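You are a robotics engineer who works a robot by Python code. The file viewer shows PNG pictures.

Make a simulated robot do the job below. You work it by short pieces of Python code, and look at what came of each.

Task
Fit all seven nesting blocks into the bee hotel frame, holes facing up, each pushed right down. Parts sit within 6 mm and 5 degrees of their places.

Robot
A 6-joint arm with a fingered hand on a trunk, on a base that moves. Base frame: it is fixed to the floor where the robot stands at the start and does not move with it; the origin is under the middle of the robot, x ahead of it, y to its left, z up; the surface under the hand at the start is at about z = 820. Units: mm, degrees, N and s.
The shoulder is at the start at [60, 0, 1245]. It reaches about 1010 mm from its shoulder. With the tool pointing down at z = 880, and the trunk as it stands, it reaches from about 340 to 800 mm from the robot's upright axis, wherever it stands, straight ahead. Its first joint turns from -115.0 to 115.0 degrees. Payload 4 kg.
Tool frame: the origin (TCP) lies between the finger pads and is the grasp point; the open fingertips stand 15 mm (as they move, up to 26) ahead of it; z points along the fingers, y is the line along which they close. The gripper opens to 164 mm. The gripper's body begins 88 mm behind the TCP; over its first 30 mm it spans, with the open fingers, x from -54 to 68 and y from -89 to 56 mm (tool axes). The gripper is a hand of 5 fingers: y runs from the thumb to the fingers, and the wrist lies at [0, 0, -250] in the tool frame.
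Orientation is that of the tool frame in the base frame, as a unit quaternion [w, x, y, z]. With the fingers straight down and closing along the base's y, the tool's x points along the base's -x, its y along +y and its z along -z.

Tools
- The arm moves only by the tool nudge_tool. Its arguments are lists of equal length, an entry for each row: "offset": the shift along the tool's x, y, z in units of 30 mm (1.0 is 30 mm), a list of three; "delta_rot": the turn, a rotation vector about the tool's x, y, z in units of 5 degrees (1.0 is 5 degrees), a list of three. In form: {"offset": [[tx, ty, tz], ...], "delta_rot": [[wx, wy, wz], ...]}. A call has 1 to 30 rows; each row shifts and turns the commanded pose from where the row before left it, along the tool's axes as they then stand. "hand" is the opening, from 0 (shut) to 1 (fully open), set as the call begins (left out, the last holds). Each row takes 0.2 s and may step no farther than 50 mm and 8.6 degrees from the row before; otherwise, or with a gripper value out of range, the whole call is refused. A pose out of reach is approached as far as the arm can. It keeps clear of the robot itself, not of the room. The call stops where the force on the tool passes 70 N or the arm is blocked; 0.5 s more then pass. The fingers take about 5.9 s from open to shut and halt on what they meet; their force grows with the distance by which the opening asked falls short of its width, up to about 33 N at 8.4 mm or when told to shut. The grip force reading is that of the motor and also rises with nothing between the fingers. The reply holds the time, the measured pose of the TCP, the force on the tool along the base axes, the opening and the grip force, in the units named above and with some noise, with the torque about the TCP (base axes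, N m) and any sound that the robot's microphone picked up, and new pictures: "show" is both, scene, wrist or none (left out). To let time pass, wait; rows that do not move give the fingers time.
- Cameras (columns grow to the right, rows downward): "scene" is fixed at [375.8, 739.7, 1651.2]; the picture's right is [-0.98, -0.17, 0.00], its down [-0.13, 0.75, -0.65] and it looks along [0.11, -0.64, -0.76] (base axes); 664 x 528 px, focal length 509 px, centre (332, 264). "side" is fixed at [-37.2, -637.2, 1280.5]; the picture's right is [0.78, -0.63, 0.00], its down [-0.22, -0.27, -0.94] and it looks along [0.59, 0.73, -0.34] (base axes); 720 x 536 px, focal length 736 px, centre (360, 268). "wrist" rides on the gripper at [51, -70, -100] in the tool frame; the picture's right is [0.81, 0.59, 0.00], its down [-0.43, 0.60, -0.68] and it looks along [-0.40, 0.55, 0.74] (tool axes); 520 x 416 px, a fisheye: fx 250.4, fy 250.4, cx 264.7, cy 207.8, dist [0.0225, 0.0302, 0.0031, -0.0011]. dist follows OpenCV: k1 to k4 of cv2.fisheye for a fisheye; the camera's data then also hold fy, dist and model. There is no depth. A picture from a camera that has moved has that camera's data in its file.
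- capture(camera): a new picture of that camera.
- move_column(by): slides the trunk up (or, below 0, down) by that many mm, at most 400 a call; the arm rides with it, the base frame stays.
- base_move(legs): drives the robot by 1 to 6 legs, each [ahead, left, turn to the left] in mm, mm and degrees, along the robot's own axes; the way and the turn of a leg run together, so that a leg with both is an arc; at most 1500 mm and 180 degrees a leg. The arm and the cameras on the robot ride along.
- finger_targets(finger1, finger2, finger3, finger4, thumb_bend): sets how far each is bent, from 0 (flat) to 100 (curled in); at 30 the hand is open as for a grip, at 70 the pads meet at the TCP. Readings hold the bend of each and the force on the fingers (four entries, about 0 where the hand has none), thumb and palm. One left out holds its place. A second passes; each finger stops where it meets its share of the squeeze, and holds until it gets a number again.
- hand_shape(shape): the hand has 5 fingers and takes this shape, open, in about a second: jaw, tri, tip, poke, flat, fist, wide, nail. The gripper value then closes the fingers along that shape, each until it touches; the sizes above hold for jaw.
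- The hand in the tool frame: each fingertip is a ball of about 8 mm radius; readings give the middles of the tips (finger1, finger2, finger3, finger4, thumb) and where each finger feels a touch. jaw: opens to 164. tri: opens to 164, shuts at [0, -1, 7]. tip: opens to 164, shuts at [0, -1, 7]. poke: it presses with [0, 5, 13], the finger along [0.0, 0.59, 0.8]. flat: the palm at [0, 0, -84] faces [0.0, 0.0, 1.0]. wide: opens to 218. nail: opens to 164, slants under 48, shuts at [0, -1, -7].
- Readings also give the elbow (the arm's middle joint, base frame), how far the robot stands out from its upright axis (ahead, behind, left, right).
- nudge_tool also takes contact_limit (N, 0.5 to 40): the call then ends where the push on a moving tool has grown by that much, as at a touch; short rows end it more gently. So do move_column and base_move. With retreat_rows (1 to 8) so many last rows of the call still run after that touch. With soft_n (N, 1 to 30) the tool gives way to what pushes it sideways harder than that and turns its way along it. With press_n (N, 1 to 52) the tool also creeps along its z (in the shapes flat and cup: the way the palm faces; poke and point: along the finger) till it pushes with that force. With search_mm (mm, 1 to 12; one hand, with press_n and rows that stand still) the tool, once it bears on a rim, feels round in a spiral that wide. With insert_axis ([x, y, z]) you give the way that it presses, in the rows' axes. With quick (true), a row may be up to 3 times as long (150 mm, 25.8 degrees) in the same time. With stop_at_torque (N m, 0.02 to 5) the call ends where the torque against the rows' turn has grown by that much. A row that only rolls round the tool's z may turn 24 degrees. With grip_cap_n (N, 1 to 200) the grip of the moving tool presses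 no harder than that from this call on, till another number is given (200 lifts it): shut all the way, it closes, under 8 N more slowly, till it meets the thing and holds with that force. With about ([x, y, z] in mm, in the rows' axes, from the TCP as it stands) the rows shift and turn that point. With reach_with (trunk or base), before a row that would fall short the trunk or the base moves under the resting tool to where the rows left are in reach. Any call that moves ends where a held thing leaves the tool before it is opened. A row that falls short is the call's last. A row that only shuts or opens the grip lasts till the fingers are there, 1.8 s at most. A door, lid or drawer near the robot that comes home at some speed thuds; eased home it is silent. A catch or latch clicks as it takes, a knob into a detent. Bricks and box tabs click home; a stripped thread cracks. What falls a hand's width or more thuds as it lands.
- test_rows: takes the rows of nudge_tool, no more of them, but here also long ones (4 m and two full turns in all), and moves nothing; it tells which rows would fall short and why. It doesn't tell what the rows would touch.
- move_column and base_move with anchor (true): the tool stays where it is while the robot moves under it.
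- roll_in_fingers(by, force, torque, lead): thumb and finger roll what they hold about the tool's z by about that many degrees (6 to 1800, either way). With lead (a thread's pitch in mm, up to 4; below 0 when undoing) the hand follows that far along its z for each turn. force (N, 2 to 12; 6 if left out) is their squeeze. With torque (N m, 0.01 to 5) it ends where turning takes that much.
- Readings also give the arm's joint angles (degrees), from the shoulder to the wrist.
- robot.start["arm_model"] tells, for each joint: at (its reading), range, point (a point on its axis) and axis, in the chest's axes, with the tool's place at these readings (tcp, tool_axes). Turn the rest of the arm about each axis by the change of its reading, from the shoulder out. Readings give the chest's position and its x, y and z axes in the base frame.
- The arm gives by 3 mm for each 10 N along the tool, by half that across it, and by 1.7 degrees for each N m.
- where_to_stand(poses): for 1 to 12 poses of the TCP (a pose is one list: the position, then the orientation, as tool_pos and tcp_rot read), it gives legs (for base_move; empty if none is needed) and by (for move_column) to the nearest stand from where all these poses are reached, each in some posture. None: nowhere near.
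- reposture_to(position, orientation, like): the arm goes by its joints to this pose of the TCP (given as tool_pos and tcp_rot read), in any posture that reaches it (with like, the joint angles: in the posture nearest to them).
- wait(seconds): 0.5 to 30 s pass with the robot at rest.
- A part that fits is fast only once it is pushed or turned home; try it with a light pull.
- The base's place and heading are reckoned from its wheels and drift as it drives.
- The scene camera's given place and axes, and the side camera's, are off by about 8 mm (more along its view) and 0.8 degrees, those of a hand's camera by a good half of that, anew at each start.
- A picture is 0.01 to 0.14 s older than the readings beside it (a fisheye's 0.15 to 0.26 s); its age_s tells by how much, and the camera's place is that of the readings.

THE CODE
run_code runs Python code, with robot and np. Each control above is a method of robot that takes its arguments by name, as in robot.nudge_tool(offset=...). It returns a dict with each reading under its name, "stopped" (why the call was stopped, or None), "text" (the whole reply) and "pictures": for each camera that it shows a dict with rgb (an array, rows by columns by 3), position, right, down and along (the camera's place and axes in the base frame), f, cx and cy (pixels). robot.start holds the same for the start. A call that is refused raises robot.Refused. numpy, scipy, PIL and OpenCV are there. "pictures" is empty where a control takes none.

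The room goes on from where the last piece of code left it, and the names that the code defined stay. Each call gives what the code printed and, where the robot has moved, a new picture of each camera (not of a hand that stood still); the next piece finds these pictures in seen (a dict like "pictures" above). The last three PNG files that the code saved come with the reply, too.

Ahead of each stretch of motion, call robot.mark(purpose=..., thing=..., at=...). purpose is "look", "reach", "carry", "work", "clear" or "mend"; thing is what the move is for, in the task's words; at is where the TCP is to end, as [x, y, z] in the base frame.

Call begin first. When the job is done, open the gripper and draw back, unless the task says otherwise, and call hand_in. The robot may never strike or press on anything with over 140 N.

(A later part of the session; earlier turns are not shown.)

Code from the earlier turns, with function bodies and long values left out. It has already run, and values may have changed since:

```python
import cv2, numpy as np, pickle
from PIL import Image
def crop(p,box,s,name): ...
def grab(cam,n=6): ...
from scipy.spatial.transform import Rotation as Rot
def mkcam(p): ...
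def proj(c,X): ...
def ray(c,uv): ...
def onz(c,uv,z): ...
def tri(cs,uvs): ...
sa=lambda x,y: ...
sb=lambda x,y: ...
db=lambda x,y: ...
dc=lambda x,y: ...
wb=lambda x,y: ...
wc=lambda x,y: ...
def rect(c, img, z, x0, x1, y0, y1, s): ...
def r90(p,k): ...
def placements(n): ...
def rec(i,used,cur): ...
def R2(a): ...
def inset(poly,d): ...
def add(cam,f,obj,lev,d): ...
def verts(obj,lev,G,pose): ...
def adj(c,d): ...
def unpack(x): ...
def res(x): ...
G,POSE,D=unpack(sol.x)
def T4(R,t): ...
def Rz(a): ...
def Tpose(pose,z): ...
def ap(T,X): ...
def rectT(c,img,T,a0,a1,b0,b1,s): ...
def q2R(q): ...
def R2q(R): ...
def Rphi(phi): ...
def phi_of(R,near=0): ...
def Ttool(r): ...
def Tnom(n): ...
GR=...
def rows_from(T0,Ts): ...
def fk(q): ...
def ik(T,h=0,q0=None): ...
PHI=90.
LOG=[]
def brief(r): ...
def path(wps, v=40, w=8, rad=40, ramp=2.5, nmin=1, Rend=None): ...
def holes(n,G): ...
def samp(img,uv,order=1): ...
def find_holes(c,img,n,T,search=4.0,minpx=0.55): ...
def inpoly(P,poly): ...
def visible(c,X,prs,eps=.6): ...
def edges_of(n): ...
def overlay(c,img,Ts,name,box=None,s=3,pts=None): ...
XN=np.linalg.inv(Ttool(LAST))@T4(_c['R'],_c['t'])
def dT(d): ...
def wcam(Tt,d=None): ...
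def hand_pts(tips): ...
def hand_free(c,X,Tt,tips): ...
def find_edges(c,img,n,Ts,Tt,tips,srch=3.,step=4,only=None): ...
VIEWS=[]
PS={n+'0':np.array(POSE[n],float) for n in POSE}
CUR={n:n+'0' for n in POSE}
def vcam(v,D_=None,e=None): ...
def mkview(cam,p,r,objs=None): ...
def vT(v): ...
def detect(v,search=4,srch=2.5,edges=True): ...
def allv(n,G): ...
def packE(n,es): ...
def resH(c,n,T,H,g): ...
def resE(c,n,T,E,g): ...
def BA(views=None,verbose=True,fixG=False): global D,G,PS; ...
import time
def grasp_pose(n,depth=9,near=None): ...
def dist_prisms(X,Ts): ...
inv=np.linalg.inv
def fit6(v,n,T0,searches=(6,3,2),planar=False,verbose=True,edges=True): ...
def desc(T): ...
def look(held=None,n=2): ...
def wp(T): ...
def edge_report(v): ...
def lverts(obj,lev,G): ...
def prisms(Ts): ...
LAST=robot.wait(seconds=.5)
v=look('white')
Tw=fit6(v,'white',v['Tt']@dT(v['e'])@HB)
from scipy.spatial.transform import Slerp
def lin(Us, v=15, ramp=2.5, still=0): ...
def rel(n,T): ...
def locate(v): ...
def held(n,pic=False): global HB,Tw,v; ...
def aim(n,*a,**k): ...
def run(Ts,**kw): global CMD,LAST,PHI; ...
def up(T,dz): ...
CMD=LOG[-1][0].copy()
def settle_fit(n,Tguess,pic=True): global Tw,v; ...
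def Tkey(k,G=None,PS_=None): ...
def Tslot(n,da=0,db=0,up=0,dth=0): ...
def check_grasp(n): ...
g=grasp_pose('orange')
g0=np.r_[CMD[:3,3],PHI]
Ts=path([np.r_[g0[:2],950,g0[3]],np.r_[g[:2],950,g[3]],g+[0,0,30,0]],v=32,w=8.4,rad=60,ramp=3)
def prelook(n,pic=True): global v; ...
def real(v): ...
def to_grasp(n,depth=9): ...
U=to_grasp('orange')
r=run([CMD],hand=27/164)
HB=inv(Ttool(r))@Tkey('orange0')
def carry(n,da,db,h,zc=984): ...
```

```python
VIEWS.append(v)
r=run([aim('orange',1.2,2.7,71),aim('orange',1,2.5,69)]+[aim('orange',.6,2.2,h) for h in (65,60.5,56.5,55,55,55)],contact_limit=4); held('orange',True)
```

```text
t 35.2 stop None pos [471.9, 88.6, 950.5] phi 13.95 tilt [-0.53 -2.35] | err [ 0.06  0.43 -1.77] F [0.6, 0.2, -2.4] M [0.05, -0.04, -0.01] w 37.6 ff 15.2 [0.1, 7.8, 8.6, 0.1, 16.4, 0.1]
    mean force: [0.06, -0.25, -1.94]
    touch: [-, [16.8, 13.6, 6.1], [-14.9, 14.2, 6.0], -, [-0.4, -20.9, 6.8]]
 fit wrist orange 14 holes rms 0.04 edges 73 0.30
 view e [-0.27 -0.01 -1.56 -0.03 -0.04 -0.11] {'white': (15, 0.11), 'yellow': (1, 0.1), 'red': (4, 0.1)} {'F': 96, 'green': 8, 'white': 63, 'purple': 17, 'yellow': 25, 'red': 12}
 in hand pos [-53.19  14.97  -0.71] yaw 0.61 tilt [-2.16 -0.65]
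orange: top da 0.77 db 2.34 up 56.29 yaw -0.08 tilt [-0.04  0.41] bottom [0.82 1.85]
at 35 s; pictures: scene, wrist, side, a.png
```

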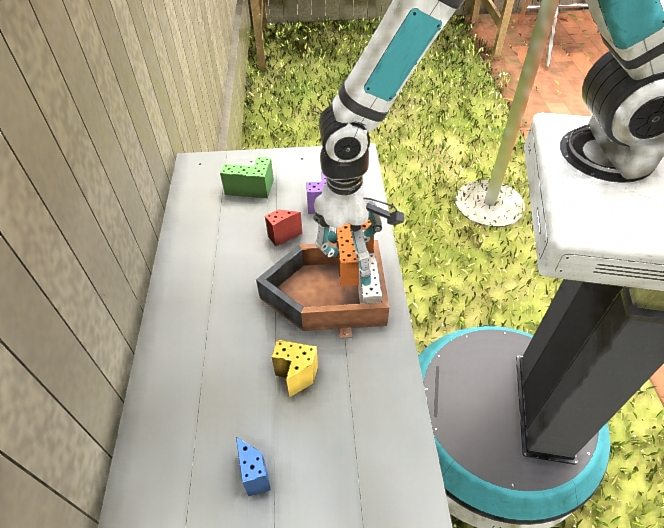

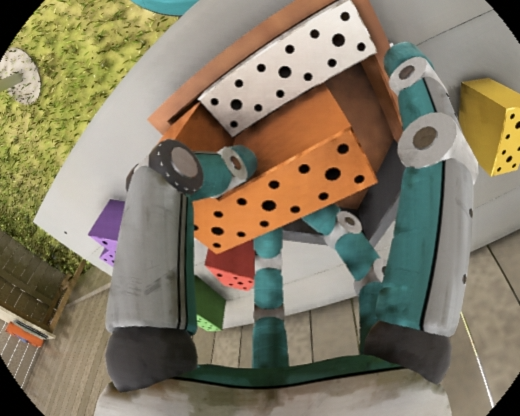

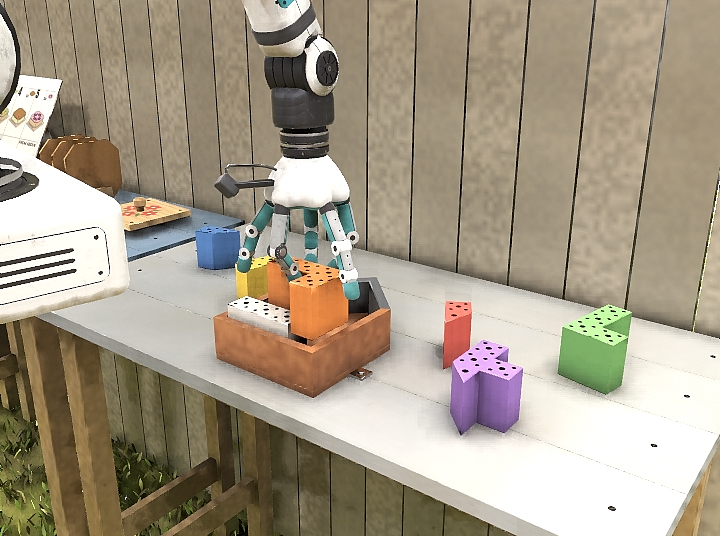

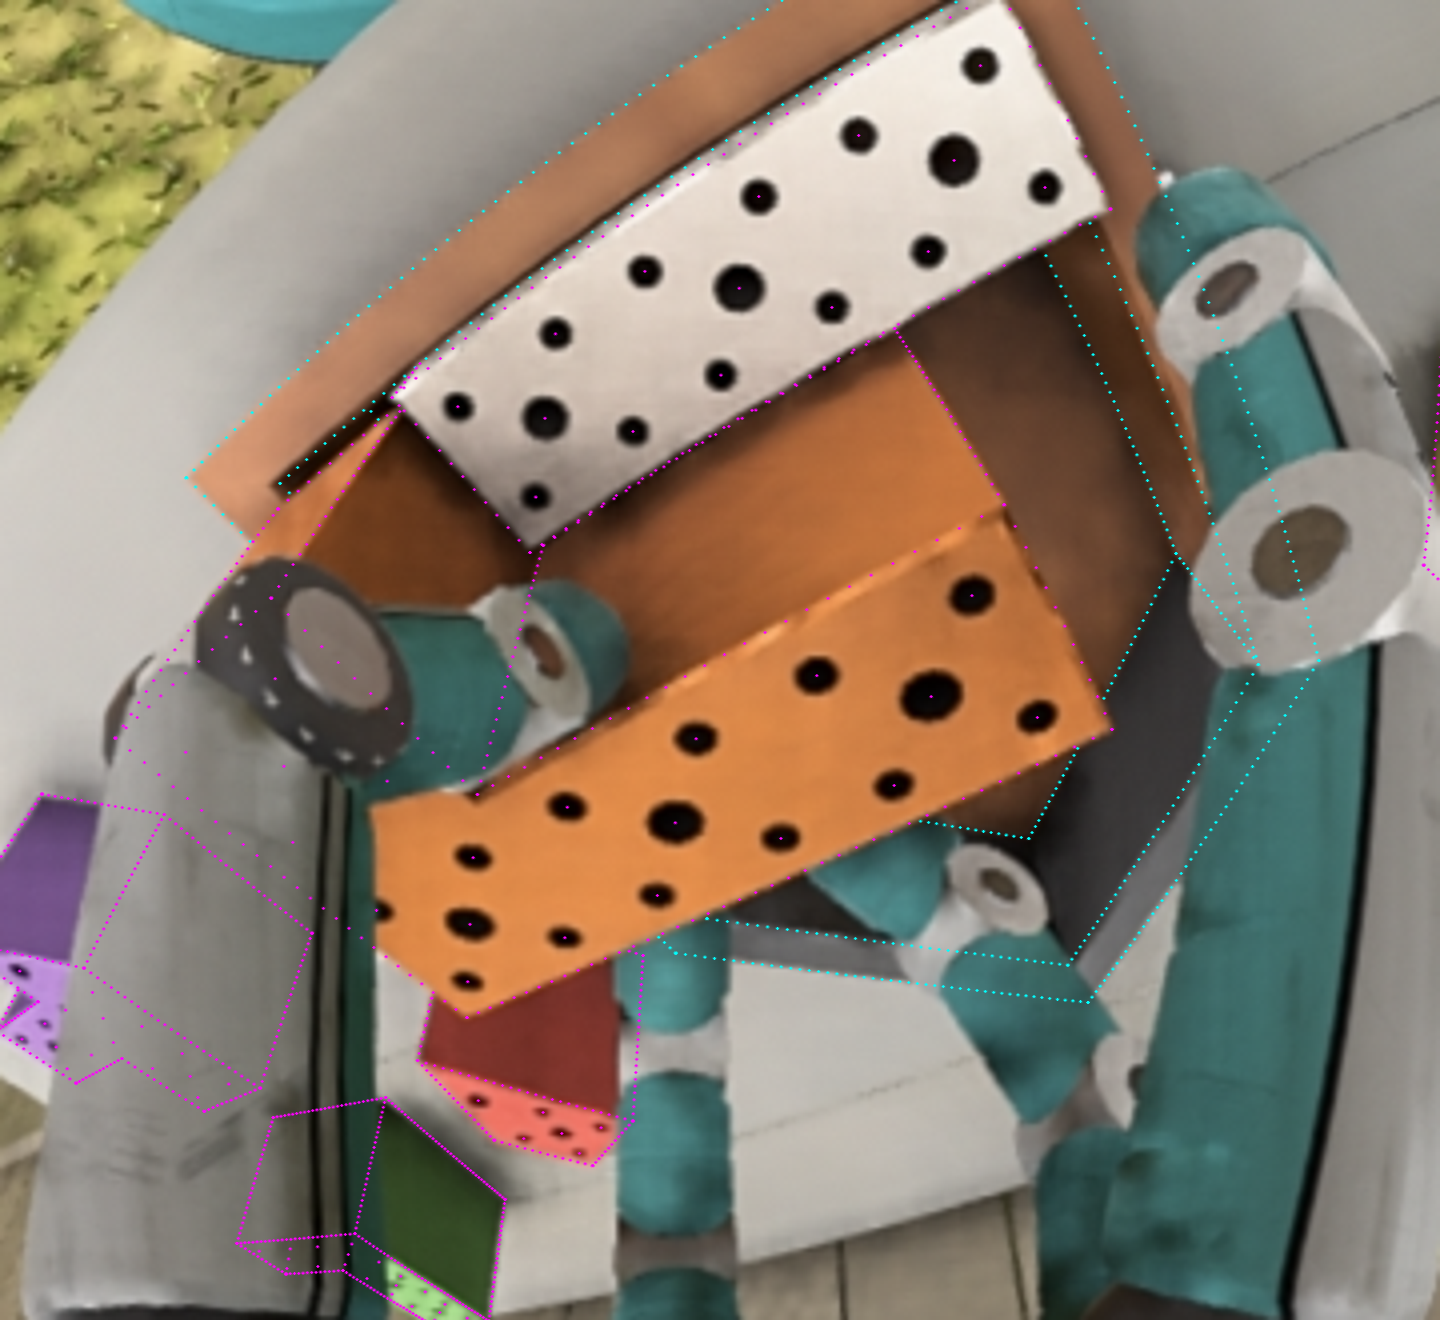

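```python
VIEWS.append(v)
r=run(lin([aim('orange',.2,1.3,51),aim('orange',.5,0,35),aim('orange',.8,-.8,21)],v=5,ramp=1.5,still=2),contact_limit=5); held('orange',True)
```

```text
t 37.6 stop None pos [469.7, 87.6, 916.2] phi 14.05 tilt [ 0.03 -2.2 ] | err [ 0.9   0.18 -0.86] F [1.8, 1.1, -1.2] M [0.12, -0.07, 0.01] w 37.6 ff 15.3 [0.0, 8.4, 8.6, 0.0, 15.4, 0.1]
    mean force: [1.33, 1.34, -1.19]
    touch: [-, [15.7, 15.1, 6.8], [-15.3, 14.7, 5.8], -, [-0.5, -19.7, 6.1]]
 fit wrist orange 14 holes rms 0.05 edges 52 0.37
 view e [ 0.15 -1.12 -0.33 -0.02 -0.03  0.01] {'white': (10, 0.15), 'purple': (1, 0.2), 'red': (2, 0.07)} {'F': 119, 'green': 5, 'white': 53, 'purple': 31, 'yellow': 24, 'red': 15}
 in hand pos [-52.99  15.69  -0.86] yaw 0.43 tilt [-2.   -0.29]
orange: top da 0.73 db -0.62 up 20.82 yaw 0.08 tilt [-0.18  0.2 ] bottom [ 0.95 -0.86]
at 38 s; pictures: scene, wrist, side, a.png
```

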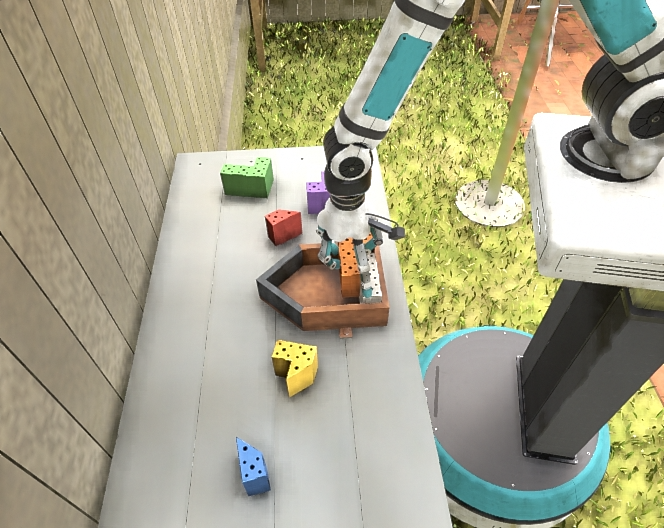

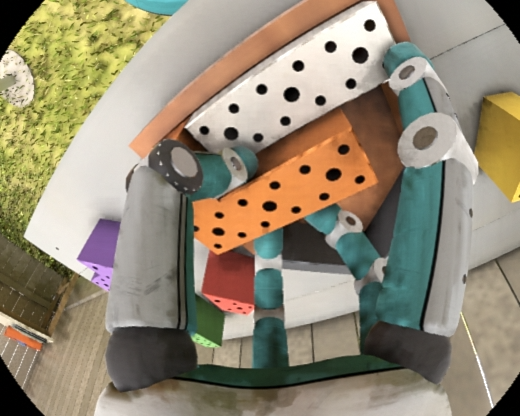

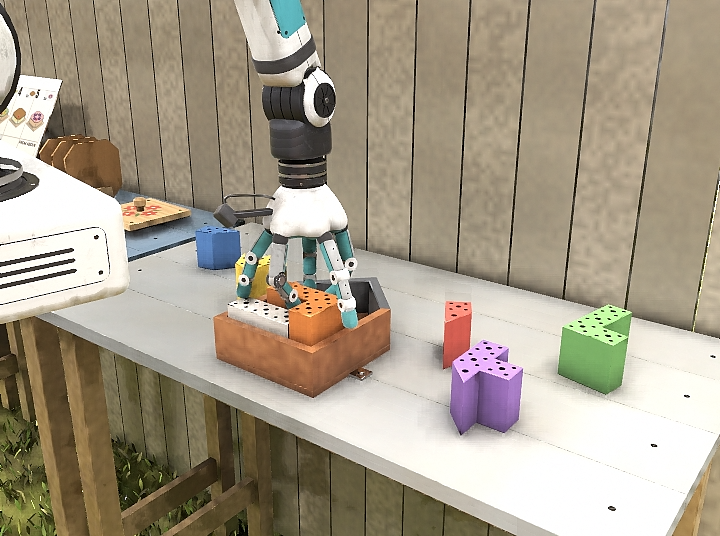

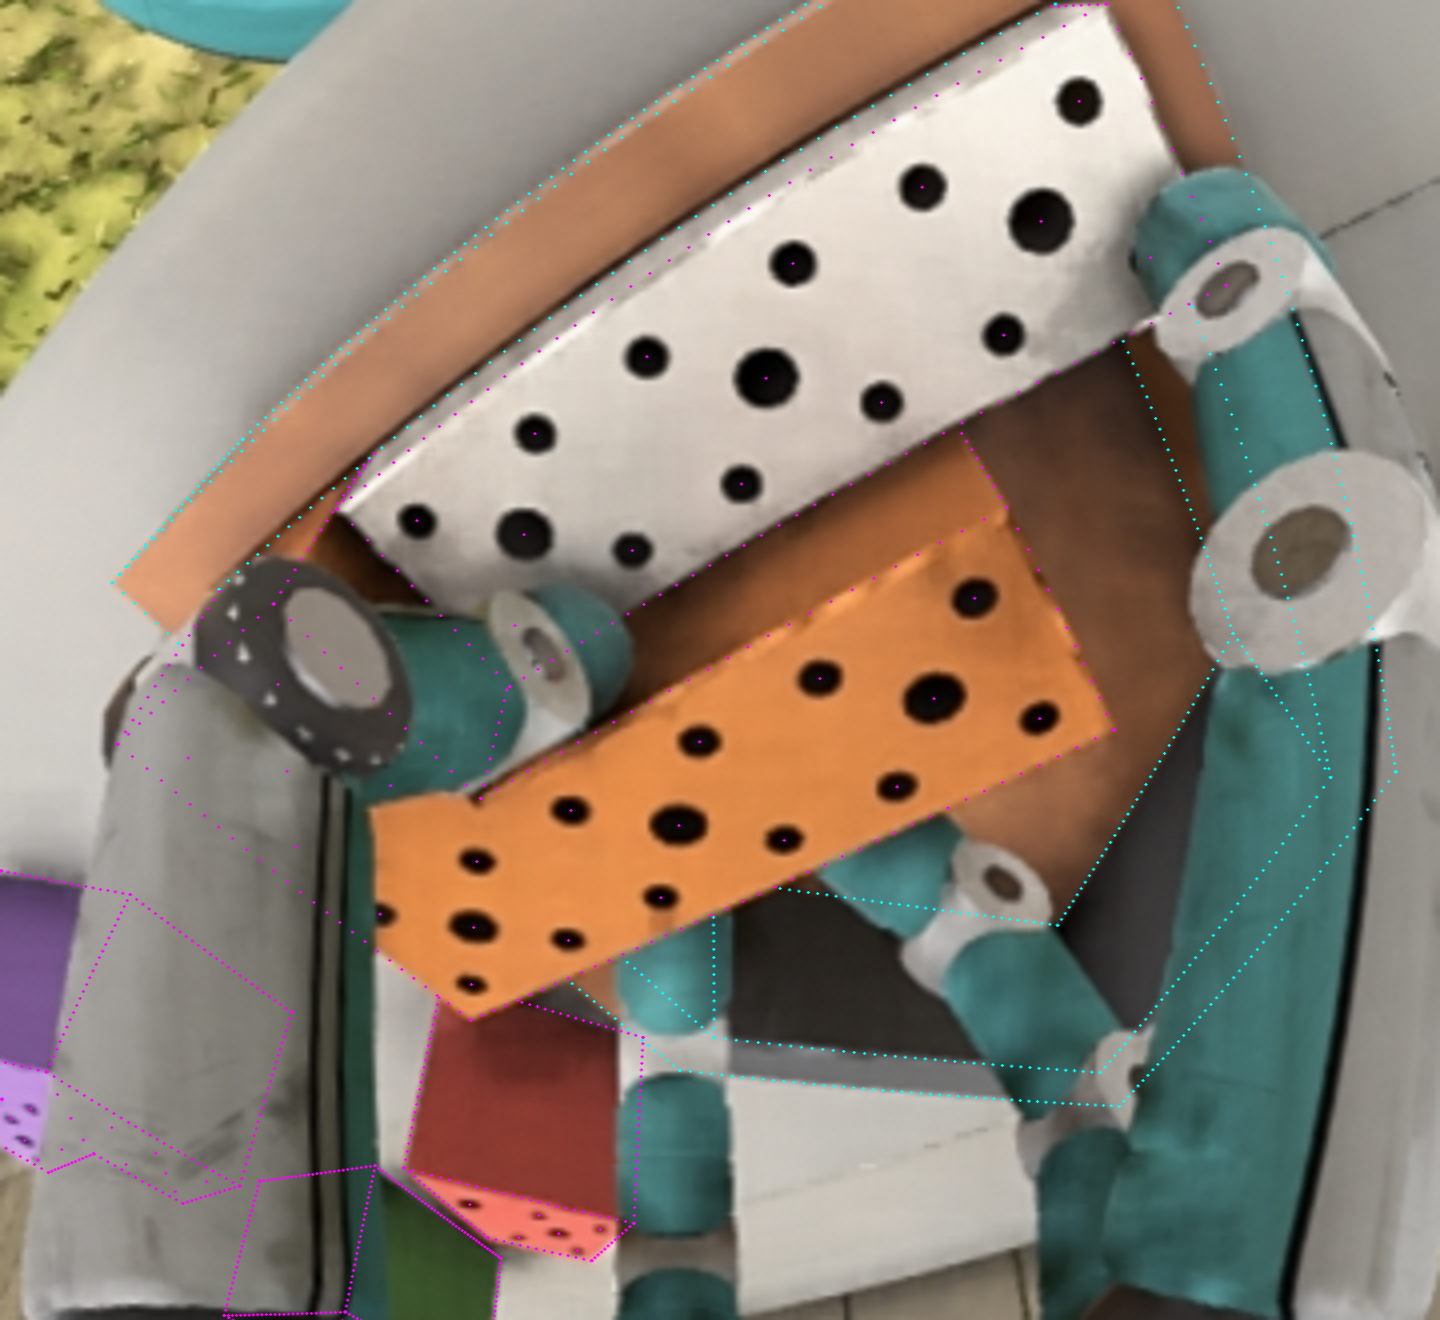

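```python
VIEWS.append(v)
r=run([CMD],hand=45/164); print(r['fingertips'])
settle_fit('orange',Tslot('orange'))
```

```text
t 38.9 stop None pos [469.7, 87.3, 916.3] phi 13.95 tilt [-0.12 -2.38] | err [ 0.9  -0.12 -0.76] F [0.0, -0.1, -0.7] M [-0.04, -0.03, 0.0] w 45.8 ff 0.1 [0.0, 0.1, 0.1, 0.0, 0.0, 0.0]
    mean force: [0.28, 0.36, -0.33]
[[106.9, -34.7, -6.1], [17.8, 23.8, 5.6], [-17.7, 23.5, 5.7], [-108.5, -35.6, -8.7], [-0.1, -29.7, 5.5]]
 view e [-0.35 -1.23 -0.35 -0.07  0.14 -0.15] {'white': (12, 0.16), 'red': (3, 0.17)} {'F': 136, 'green': 9, 'white': 66, 'purple': 17, 'red': 28}
 fit wrist orange 14 holes rms 0.06 edges 72 2.20
orange: top da -1.36 db -0.51 up -0.14 yaw 0.99 tilt [ 0.06 -0.2 ] bottom [-1.43 -0.27]
 fit scene orange 13 holes rms 0.05 edges 25 0.85
    orange: top da -2.93 db -0.36 up 1.19 yaw 0.89 tilt [ 0.24 -0.08] bottom [-3.22 -0.27]
 fit side orange 12 holes rms 0.05 edges 44 0.52
    orange: top da -2.05 db -0.40 up -0.07 yaw 0.99 tilt [-0.04  0.18] bottom [-2.   -0.61]
at 39 s; pictures: scene, wrist, side, a.png
```

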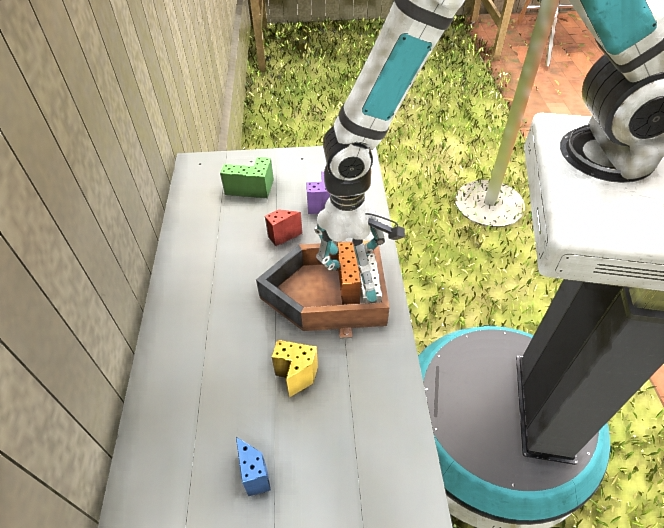

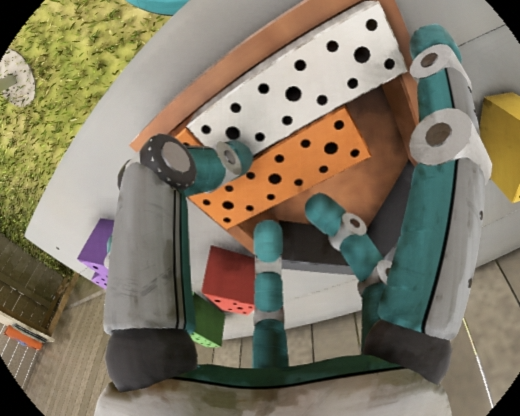

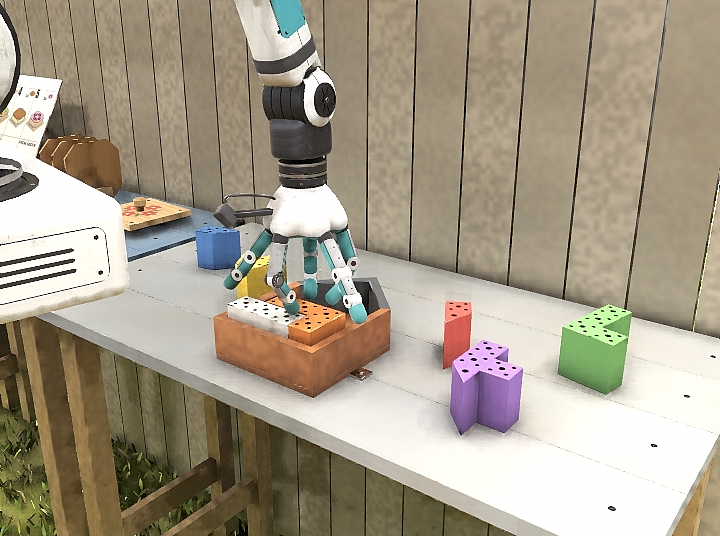

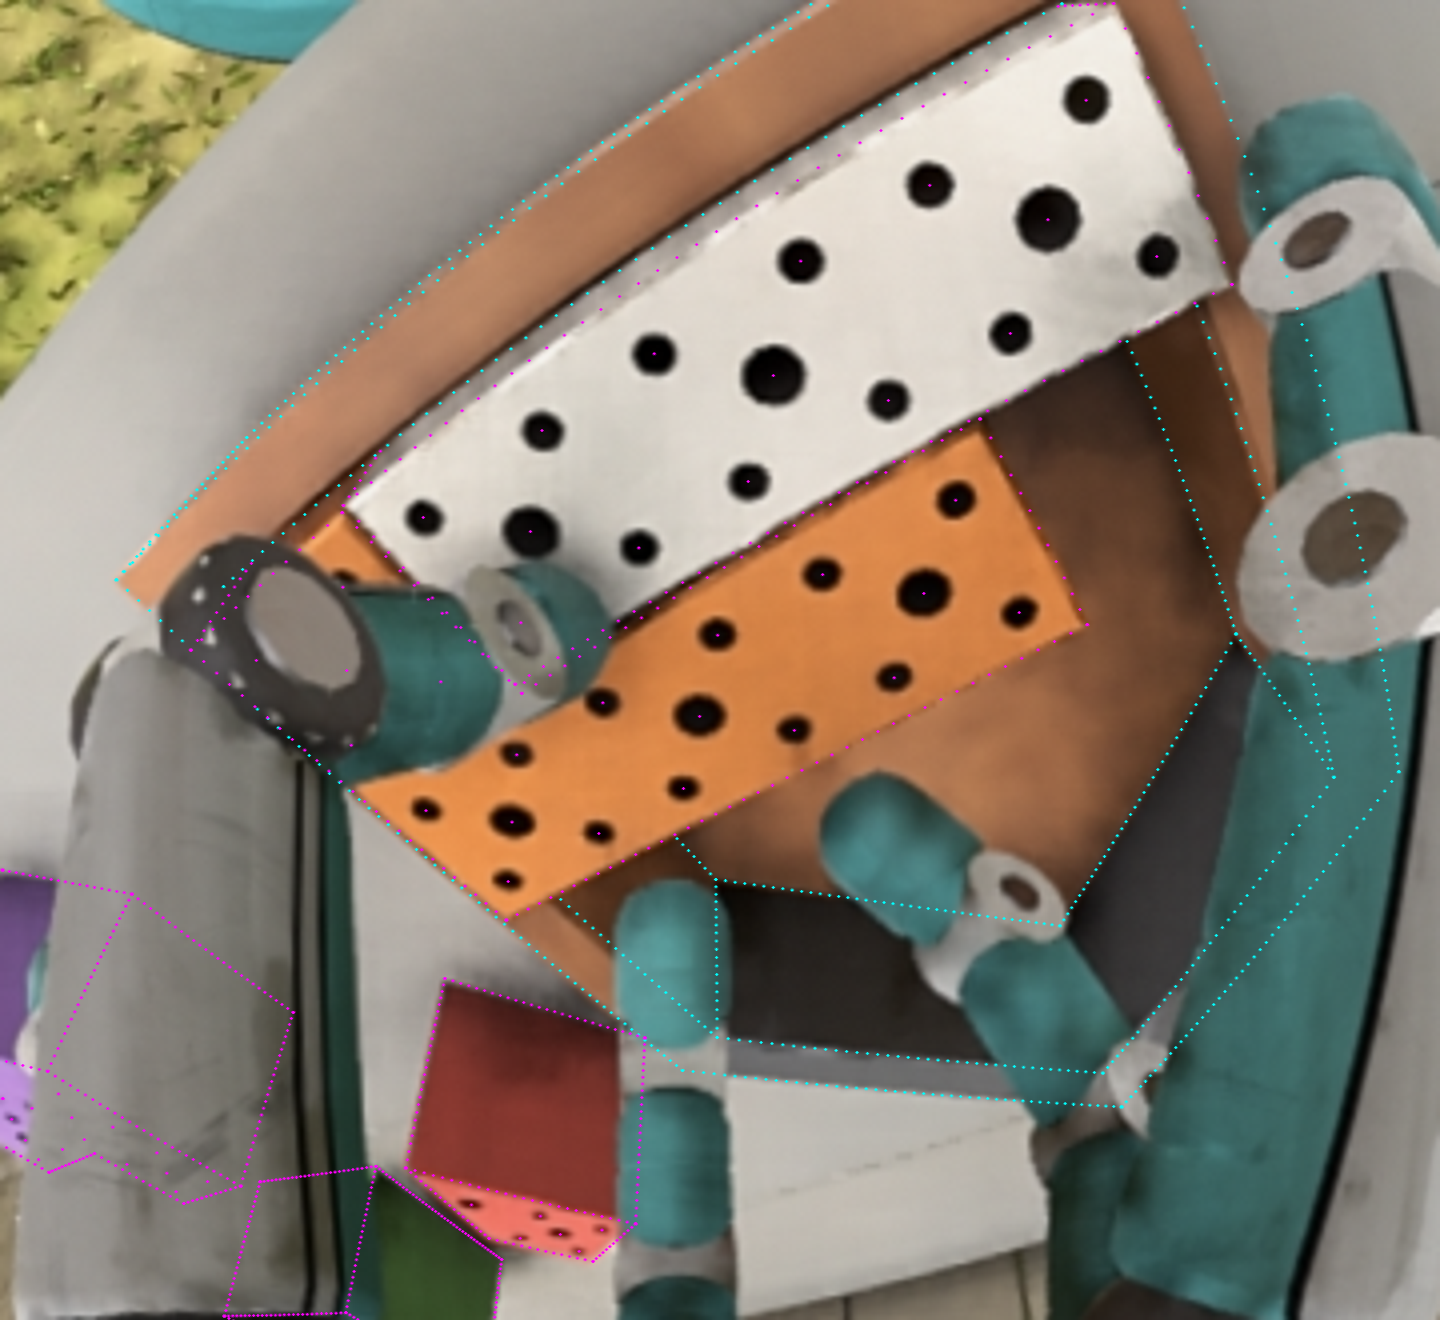

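```python
def fshift(T,da,db,dz=0,dth=0):
    U=T.copy(); U[:3,3]+=Tkey('F0')[:3,:3]@[da,db,dz]; U[:3,:3]=Rz(np.radians(dth))@U[:3,:3]; return U
def fpos(T): return ap(inv(Tkey('F0')),T[:3,3])[0]
print(fpos(real(v)))
U=fshift(T4(Rphi(PHI),CMD[:3,3]),-3,0,2)
robot.mark(purpose='work',thing='orange nesting block',at=fshift(U,3,-1,-7)[:3,3].tolist())
r=run(lin([U],v=1.2),hand=14/164); print(r['fingertips'])
r=run([CMD]*4+[fshift(CMD,3.2*t,-.8*t,0,-t) for t in (.25,.5,.75,1,1,1)],press_n=8); print(r['fingertips'])
settle_fit('orange',Tslot('orange'))
```

```text
[92.13 54.79 35.4 ]
t 40.4 stop None pos [467.6, 90.4, 917.7] phi 14.54 tilt [-0.25  0.05] | err [-0.49  0.06 -1.36] F [-0.2, 0.6, 0.6] M [0.0, 0.02, -0.01] w 17.1 ff 10.7 [0.1, 0.1, 0.0, 0.0, 0.0, 0.0]
[[109.5, -34.5, -9.6], [6.8, 10.1, 4.8], [-8.2, 9.8, 4.9], [-108.8, -34.8, -7.6], [0.3, -11.4, 3.6]]
t 42.9 stop None pos [469.0, 88.0, 916.3] phi 13.40 tilt [0.23 0.11] | err [ 0.93  0.96 -2.76] F [-0.1, 2.1, 9.2] M [0.05, -0.03, 0.0] w 12.3 ff 0.1 [0.0, 4.2, 2.0, 0.1, 2.4, 0.0]
    mean force: [-0.39, 2.09, 9.09]
    touch: [-, [8.7, 9.8, 16.2], [-9.4, 9.9, 15.8], -, [-0.2, -15.6, 15.7]]
[[111.3, -36.6, -8.6], [9.6, 12.1, 7.2], [-7.8, 12.1, 6.6], [-113.0, -37.2, -11.4], [-0.1, -15.0, 6.7]]
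 view e [-0.3  -0.43  0.33 -0.03 -0.04 -0.09] {'white': (14, 0.14), 'red': (3, 0.17)} {'F': 129, 'white': 72, 'purple': 25, 'red': 16}
 fit wrist orange 9 holes rms 0.10 edges 62 2.16
orange: top da -0.97 db -0.30 up -0.23 yaw 0.97 tilt [0.12 0.06] bottom [-1.12 -0.36]
 fit scene orange 8 holes rms 0.07 edges 27 1.13
    orange: top da -3.69 db -0.21 up 2.60 yaw 0.79 tilt [0.56 1.  ] bottom [-4.35 -1.4 ]
 fit side orange 14 holes rms 0.09 edges 45 0.49
    orange: top da -1.71 db -0.05 up -0.12 yaw 0.85 tilt [-0.01  0.14] bottom [-1.71 -0.21]
at 43 s; pictures: scene, wrist, side, a.png
```

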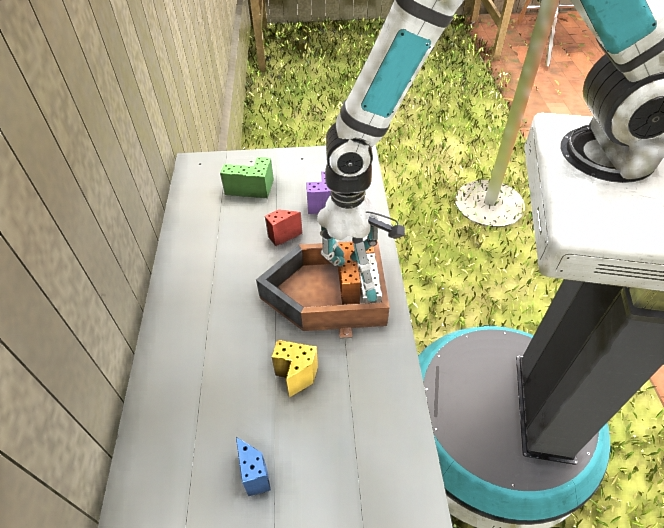

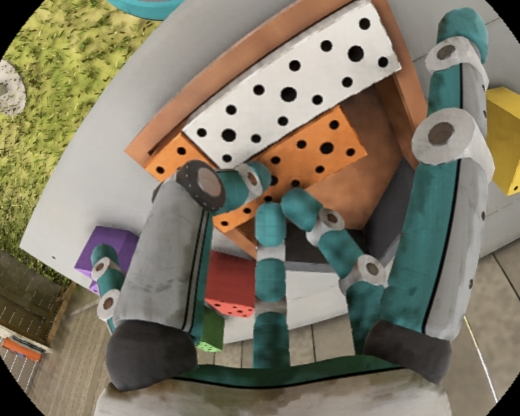

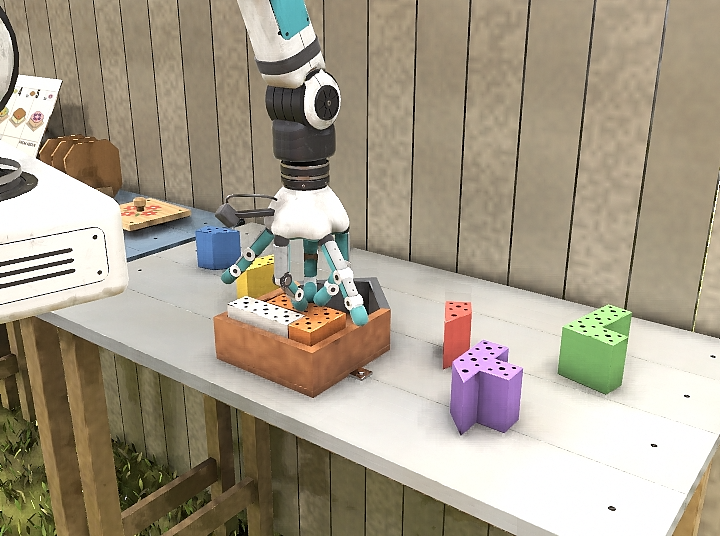

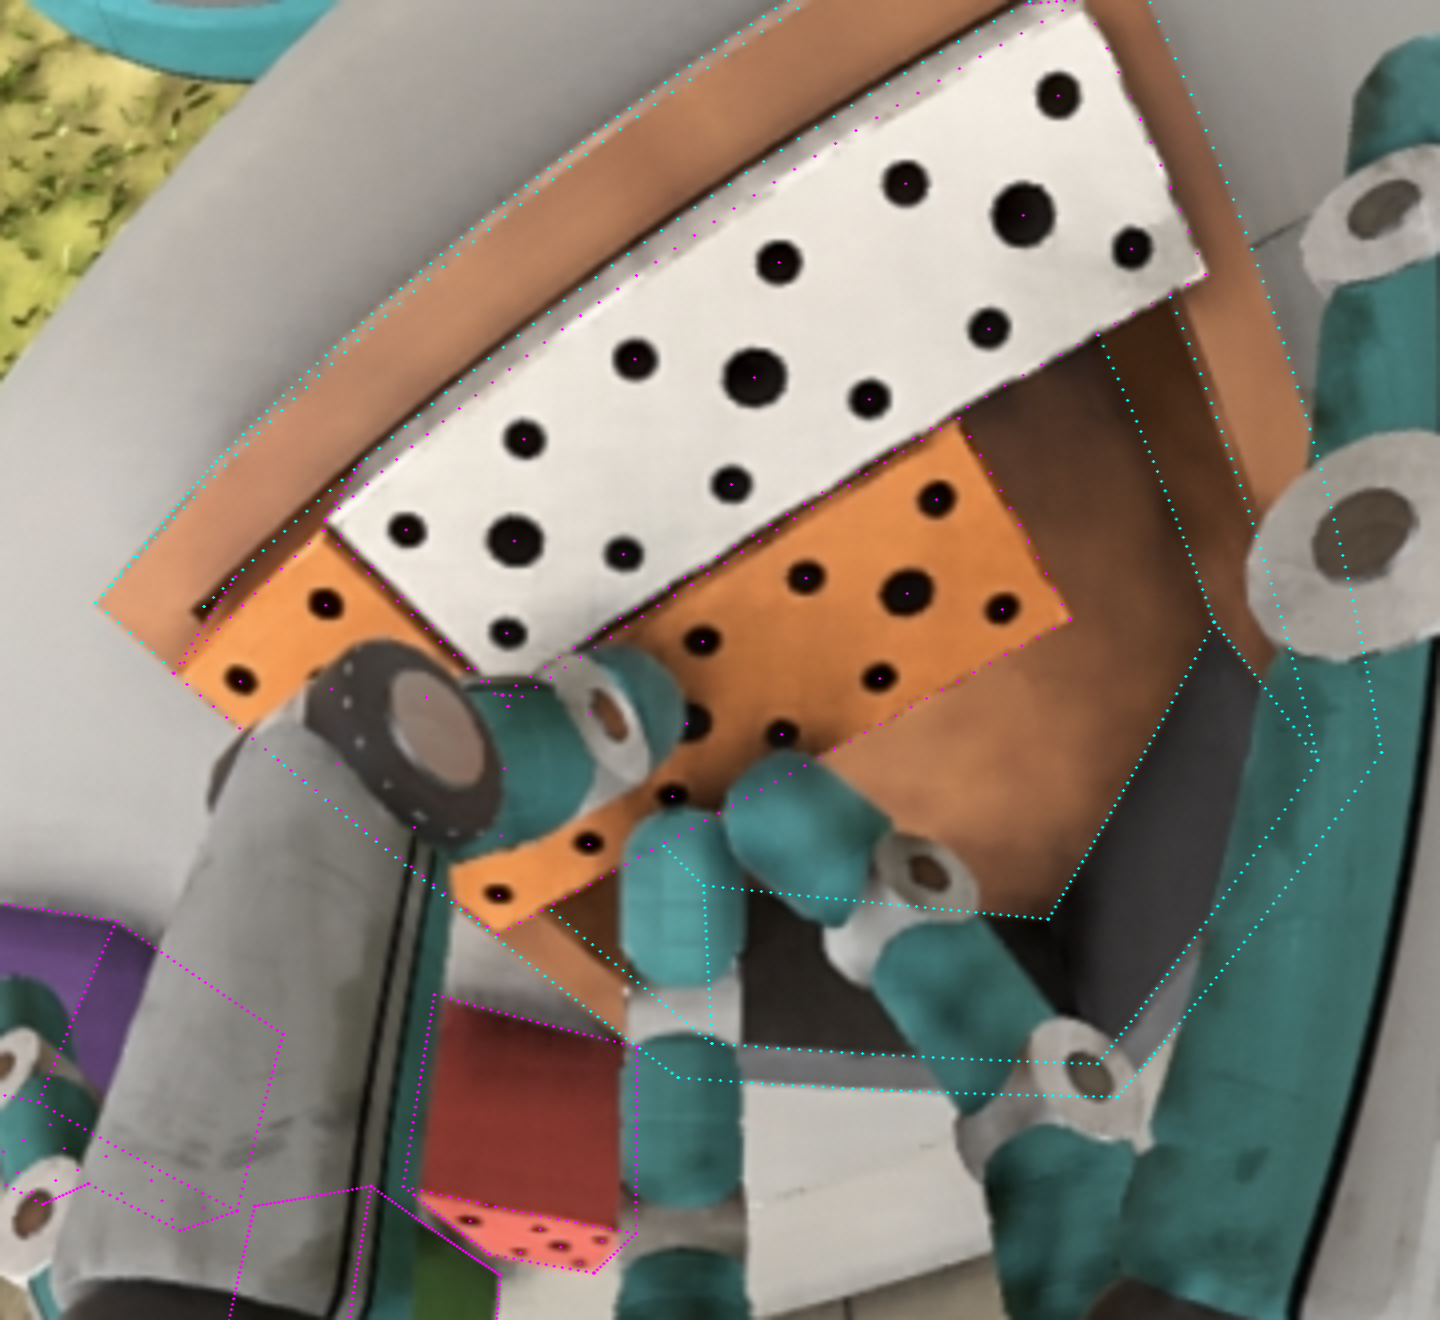

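```python
def run(Ts,**kw):
    global CMD,LAST,PHI
    off,rot=rows_from(CMD,Ts); T0=CMD
    r=robot.nudge_tool(offset=off,delta_rot=rot,**kw); LAST=r; LOG.append((Ts[-1],r))
    for U in Ts: PHI=phi_of(U[:3,:3],PHI)
    CMD=Ts[-1].copy(); brief(r)
    if r['stopped']:
        Us=[T0]+list(Ts); best=None; p=np.array(r['tool_pos'])
        for a,b in zip(Us[:-1],Us[1:]):
            d=b[:3,3]-a[:3,3]; t=np.clip((p-a[:3,3])@d/(d@d+1e-9),0,1); q=a[:3,3]+t*d
            if best is None or np.linalg.norm(q-p)<best[0]: best=(np.linalg.norm(q-p),T4(Slerp([0,1],Rot.from_matrix([a[:3,:3],b[:3,:3]]))(t).as_matrix(),q))
        CMD=best[1]
    elif 'soft_n' in kw: CMD=Ttool(r)
    elif 'press_n' in kw: CMD[2,3]=r['tool_pos'][2]-.3*kw['press_n']
    return r
z=CMD[2,3]; CMD=LOG[-1][0].copy(); CMD[2,3]=z-2.4
r=run([fshift(CMD,4.5*t,-1.5*t,0,-t) for t in (.2,.4,.6,.8,1,1,1)],press_n=5); print(r['fingertips'])
settle_fit('orange',Tslot('orange'))
```

```text
t 44.8 stop None pos [468.6, 82.4, 915.9] phi 12.43 tilt [-0.07 -0.09] | err [0.94 0.08 2.  ] F [-0.2, -0.6, 2.6] M [0.0, 0.04, 0.01] w 15.1 ff 0.1 [0.0, 0.2, 0.1, 0.1, 2.0, 0.0]
    mean force: [0.55, 0.24, 3.45]
    touch: [-, -, -, -, [0.2, -16.4, 15.1]]
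[[111.3, -36.6, -8.6], [7.3, 11.6, 6.0], [-8.3, 12.2, 5.8], [-113.0, -37.2, -11.4], [-0.2, -16.0, 5.1]]
 view e [-0.25  0.36 -0.44 -0.15  0.16 -0.07] {'white': (14, 0.16), 'red': (1, 0.27)} {'F': 117, 'green': 8, 'white': 70, 'purple': 15, 'red': 17}
 fit wrist orange 10 holes rms 0.12 edges 62 1.68
orange: top da -0.87 db -0.35 up -0.21 yaw 0.94 tilt [ 0.23 -0.08] bottom [-1.14 -0.25]
 fit scene orange 7 holes rms 0.06 edges 29 0.89
    orange: top da -6.87 db 0.15 up 6.35 yaw 0.73 tilt [0.91 0.39] bottom [-7.95 -0.31]
 fit side orange 11 holes rms 0.06 edges 42 0.47
    orange: top da -1.74 db 0.18 up -0.24 yaw 0.83 tilt [-0.05  0.09] bottom [-1.68  0.07]
at 45 s; pictures: scene, wrist, side, a.png
```

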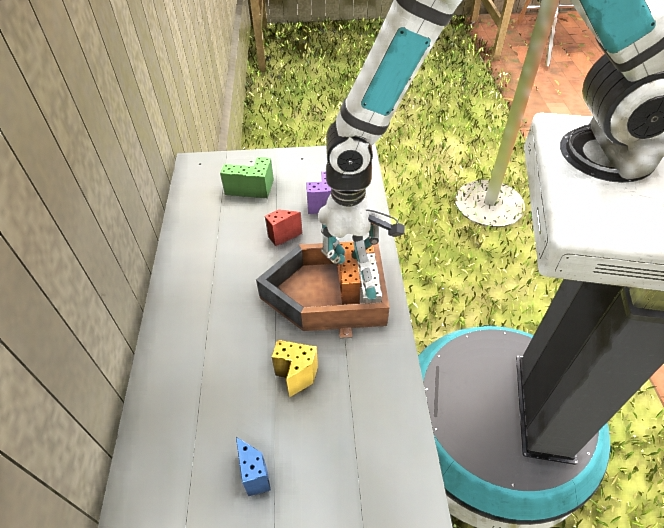

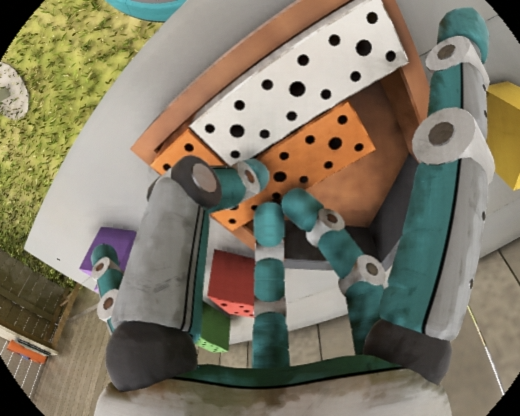

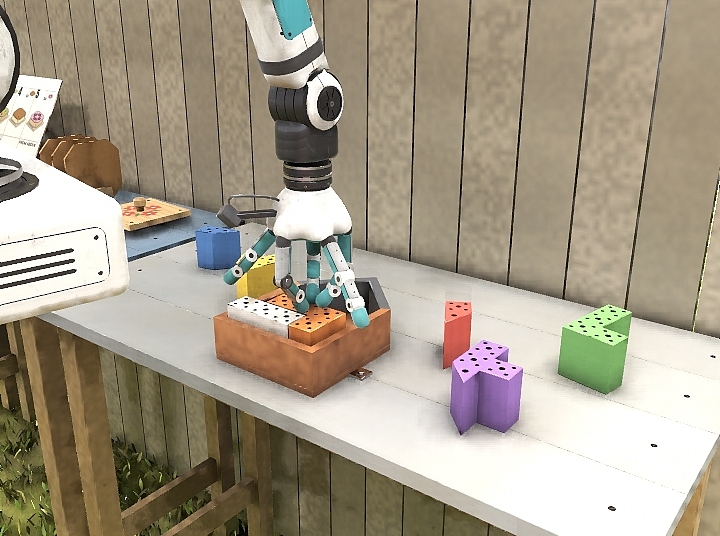

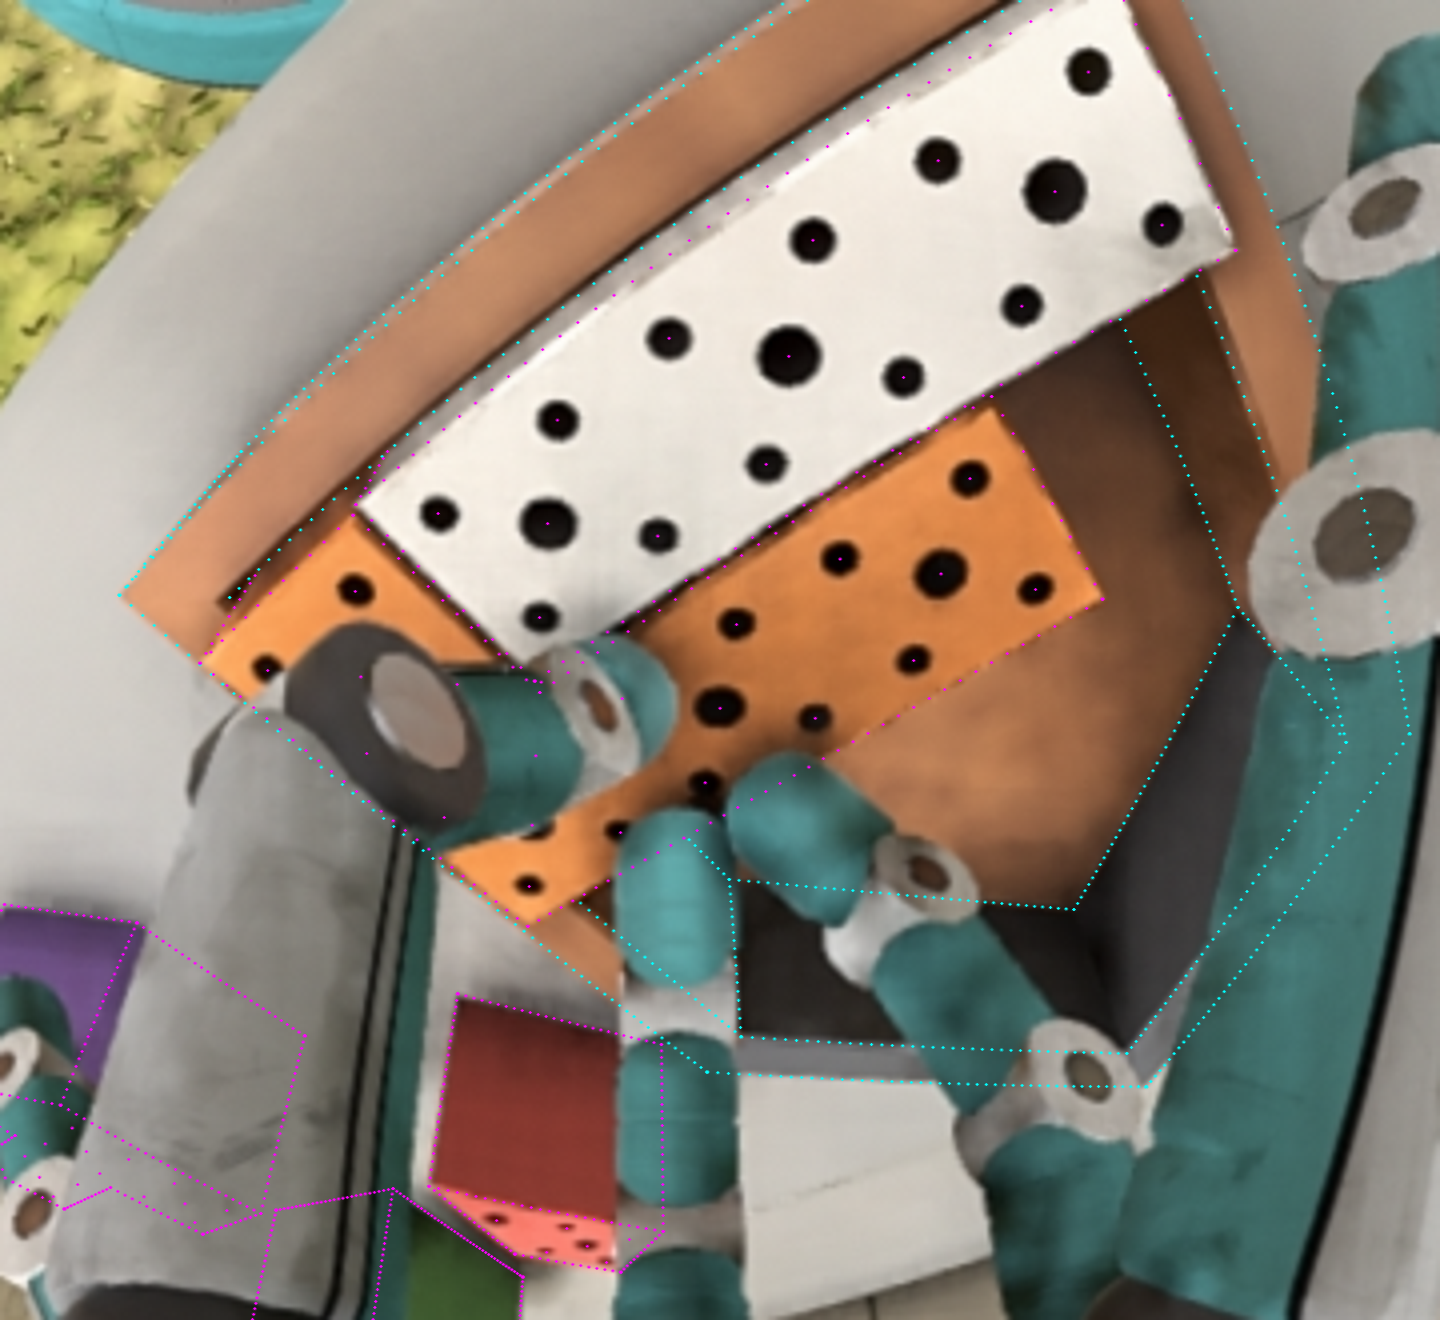

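```python
PS['white2']=PS['white1'].copy(); CUR['white']='white2'; v['objs']=dict(CUR); detect(v,3,2.5); VIEWS.append(v)
t0=time.time(); BA(); print(time.time()-t0)
for k in ('white1','white2','orange1'): print(rel(k[:-1],Tkey(k)))
def topview(v,name,box=(-20,165,-20,110),s=8,z=None):
    T=Tkey('F0')@T4(np.eye(3),[0,0,G['fl']+G['fb']+G['H']-G['FH'] if z is None else z]); im=rectT(vcam(v),v['rgb'],T,*box,s).copy()
    for n,U in vT(v).items():
        P=ap(inv(T)@U,lverts(n,'it' if n=='F' else 't',G))
        if abs(P[0,2])>3: continue
        for a,b in zip(P,np.roll(P,-1,0)):
            for q in np.linspace(a,b,int(np.linalg.norm(a-b)/2)):
                cv2.circle(im,(int(((q[0]-box[0])*s-.5)*16),int(((box[3]-q[1])*s-.5)*16)),14,(0,255,255),-1,cv2.LINE_AA,4)
    Image.fromarray(im).save(name)
topview(v,'a.png')
crop(VIEWS[-2]['rgb'],(300,100,400,200),10,'b.png')
crop(seen['side'],(220,280,350,360),10,'c.png')
```

```text
scene [(178, 0.08), (578, 0.28), None] None
side [(162, 0.09), (886, 0.25), None] None
wrist [(58, 0.05), (455, 0.23), None] [-0.36  0.45  0.31  0.05  0.05 -0.  ]
wrist [(34, 0.07), (204, 0.28), (8, 1.84)] [ 0.45 -0.01  0.9   0.01  0.07  0.09]
side [None, None, (8, 0.58)] None
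wrist [(14, 0.12), (207, 0.38), None] [0.43 0.12 0.31 0.02 0.09 0.1 ]
wrist [(8, 0.06), (212, 0.29), None] [-0.12  1.5  -0.16  0.08 -0.13  0.02]
wrist [(12, 0.06), (187, 0.3), None] [-0.77  0.08  0.4  -0.02 -0.02 -0.07]
wrist [(42, 0.07), (291, 0.3), None] [ 0.44 -1.1   1.55 -0.12  0.07  0.02]
scene [(30, 0.09), (20, 0.41), None] None
side [(12, 0.06), (39, 0.45), None] None
wrist [(60, 0.06), (350, 0.43), None] [ 0.9   0.1  -1.5   0.03  0.02  0.01]
wrist [(46, 0.11), (299, 0.39), None] [ 0.35 -0.6  -0.58 -0.04 -0.14 -0.08]
wrist [(40, 0.08), (221, 0.28), None] [-0.35  0.18 -1.27 -0.01 -0.02 -0.09]
wrist [(26, 0.14), (247, 0.24), None] [ 0.08 -0.94 -0.03  0.02 -0.02  0.04]
wrist [(46, 0.09), (282, 0.26), None] [ 0.13  0.66 -0.16 -0.06  0.05  0.  ]
{'p': 35.84, 's': 0.56, 'H': 67.82, 'zt': 820.49, 'FH': 60.69, 'fl': 8.89, 'cl': 0.42, 'w': 13.48, 'h': 9.75, 'dz': 0.91, 'ch': 1.28, 'fb': 0.97}
{'scene': array([-2.46, -3.77,  9.93,  0.15, -0.37,  0.68]), 'side': array([-1.8 , -2.99,  3.18, -0.36,  0.33, -0.01]), 'wrist': array([-3.49, -2.67,  1.17, -0.2 ,  0.08,  0.13])}
{'F0': ([393.9, 163.4], -76.48), 'blue0': ([556.7, 521.1], -155.51), 'green0': ([696.3, -143.4], -88.03), 'orange0': ([478.5, -247.3], -63.63), 'orange1': ([497.0, 42.5], 104.35), 'purple0': ([520.7, -121.5], -76.85), 'red0': ([665.1, -19.1], 133.83), 'white0': ([686.9, 68.1], -37.35), 'white1': ([393.0, 163.6], -76.56), 'white2': ([392.9, 164.0], -76.44), 'yellow0': ([494.1, 316.9], -92.16)}
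14.011561155319214
white: top da -0.33 db -0.88 up 0.00 yaw -0.08 tilt [0. 0.] bottom [-0.33 -0.88]
white: top da -0.77 db -0.72 up 0.00 yaw 0.04 tilt [0. 0.] bottom [-0.77 -0.72]
orange: top da -1.28 db -0.30 up 0.00 yaw 0.83 tilt [0. 0.] bottom [-1.28 -0.3 ]
at 45 s; pictures: a.png, b.png, c.png
```

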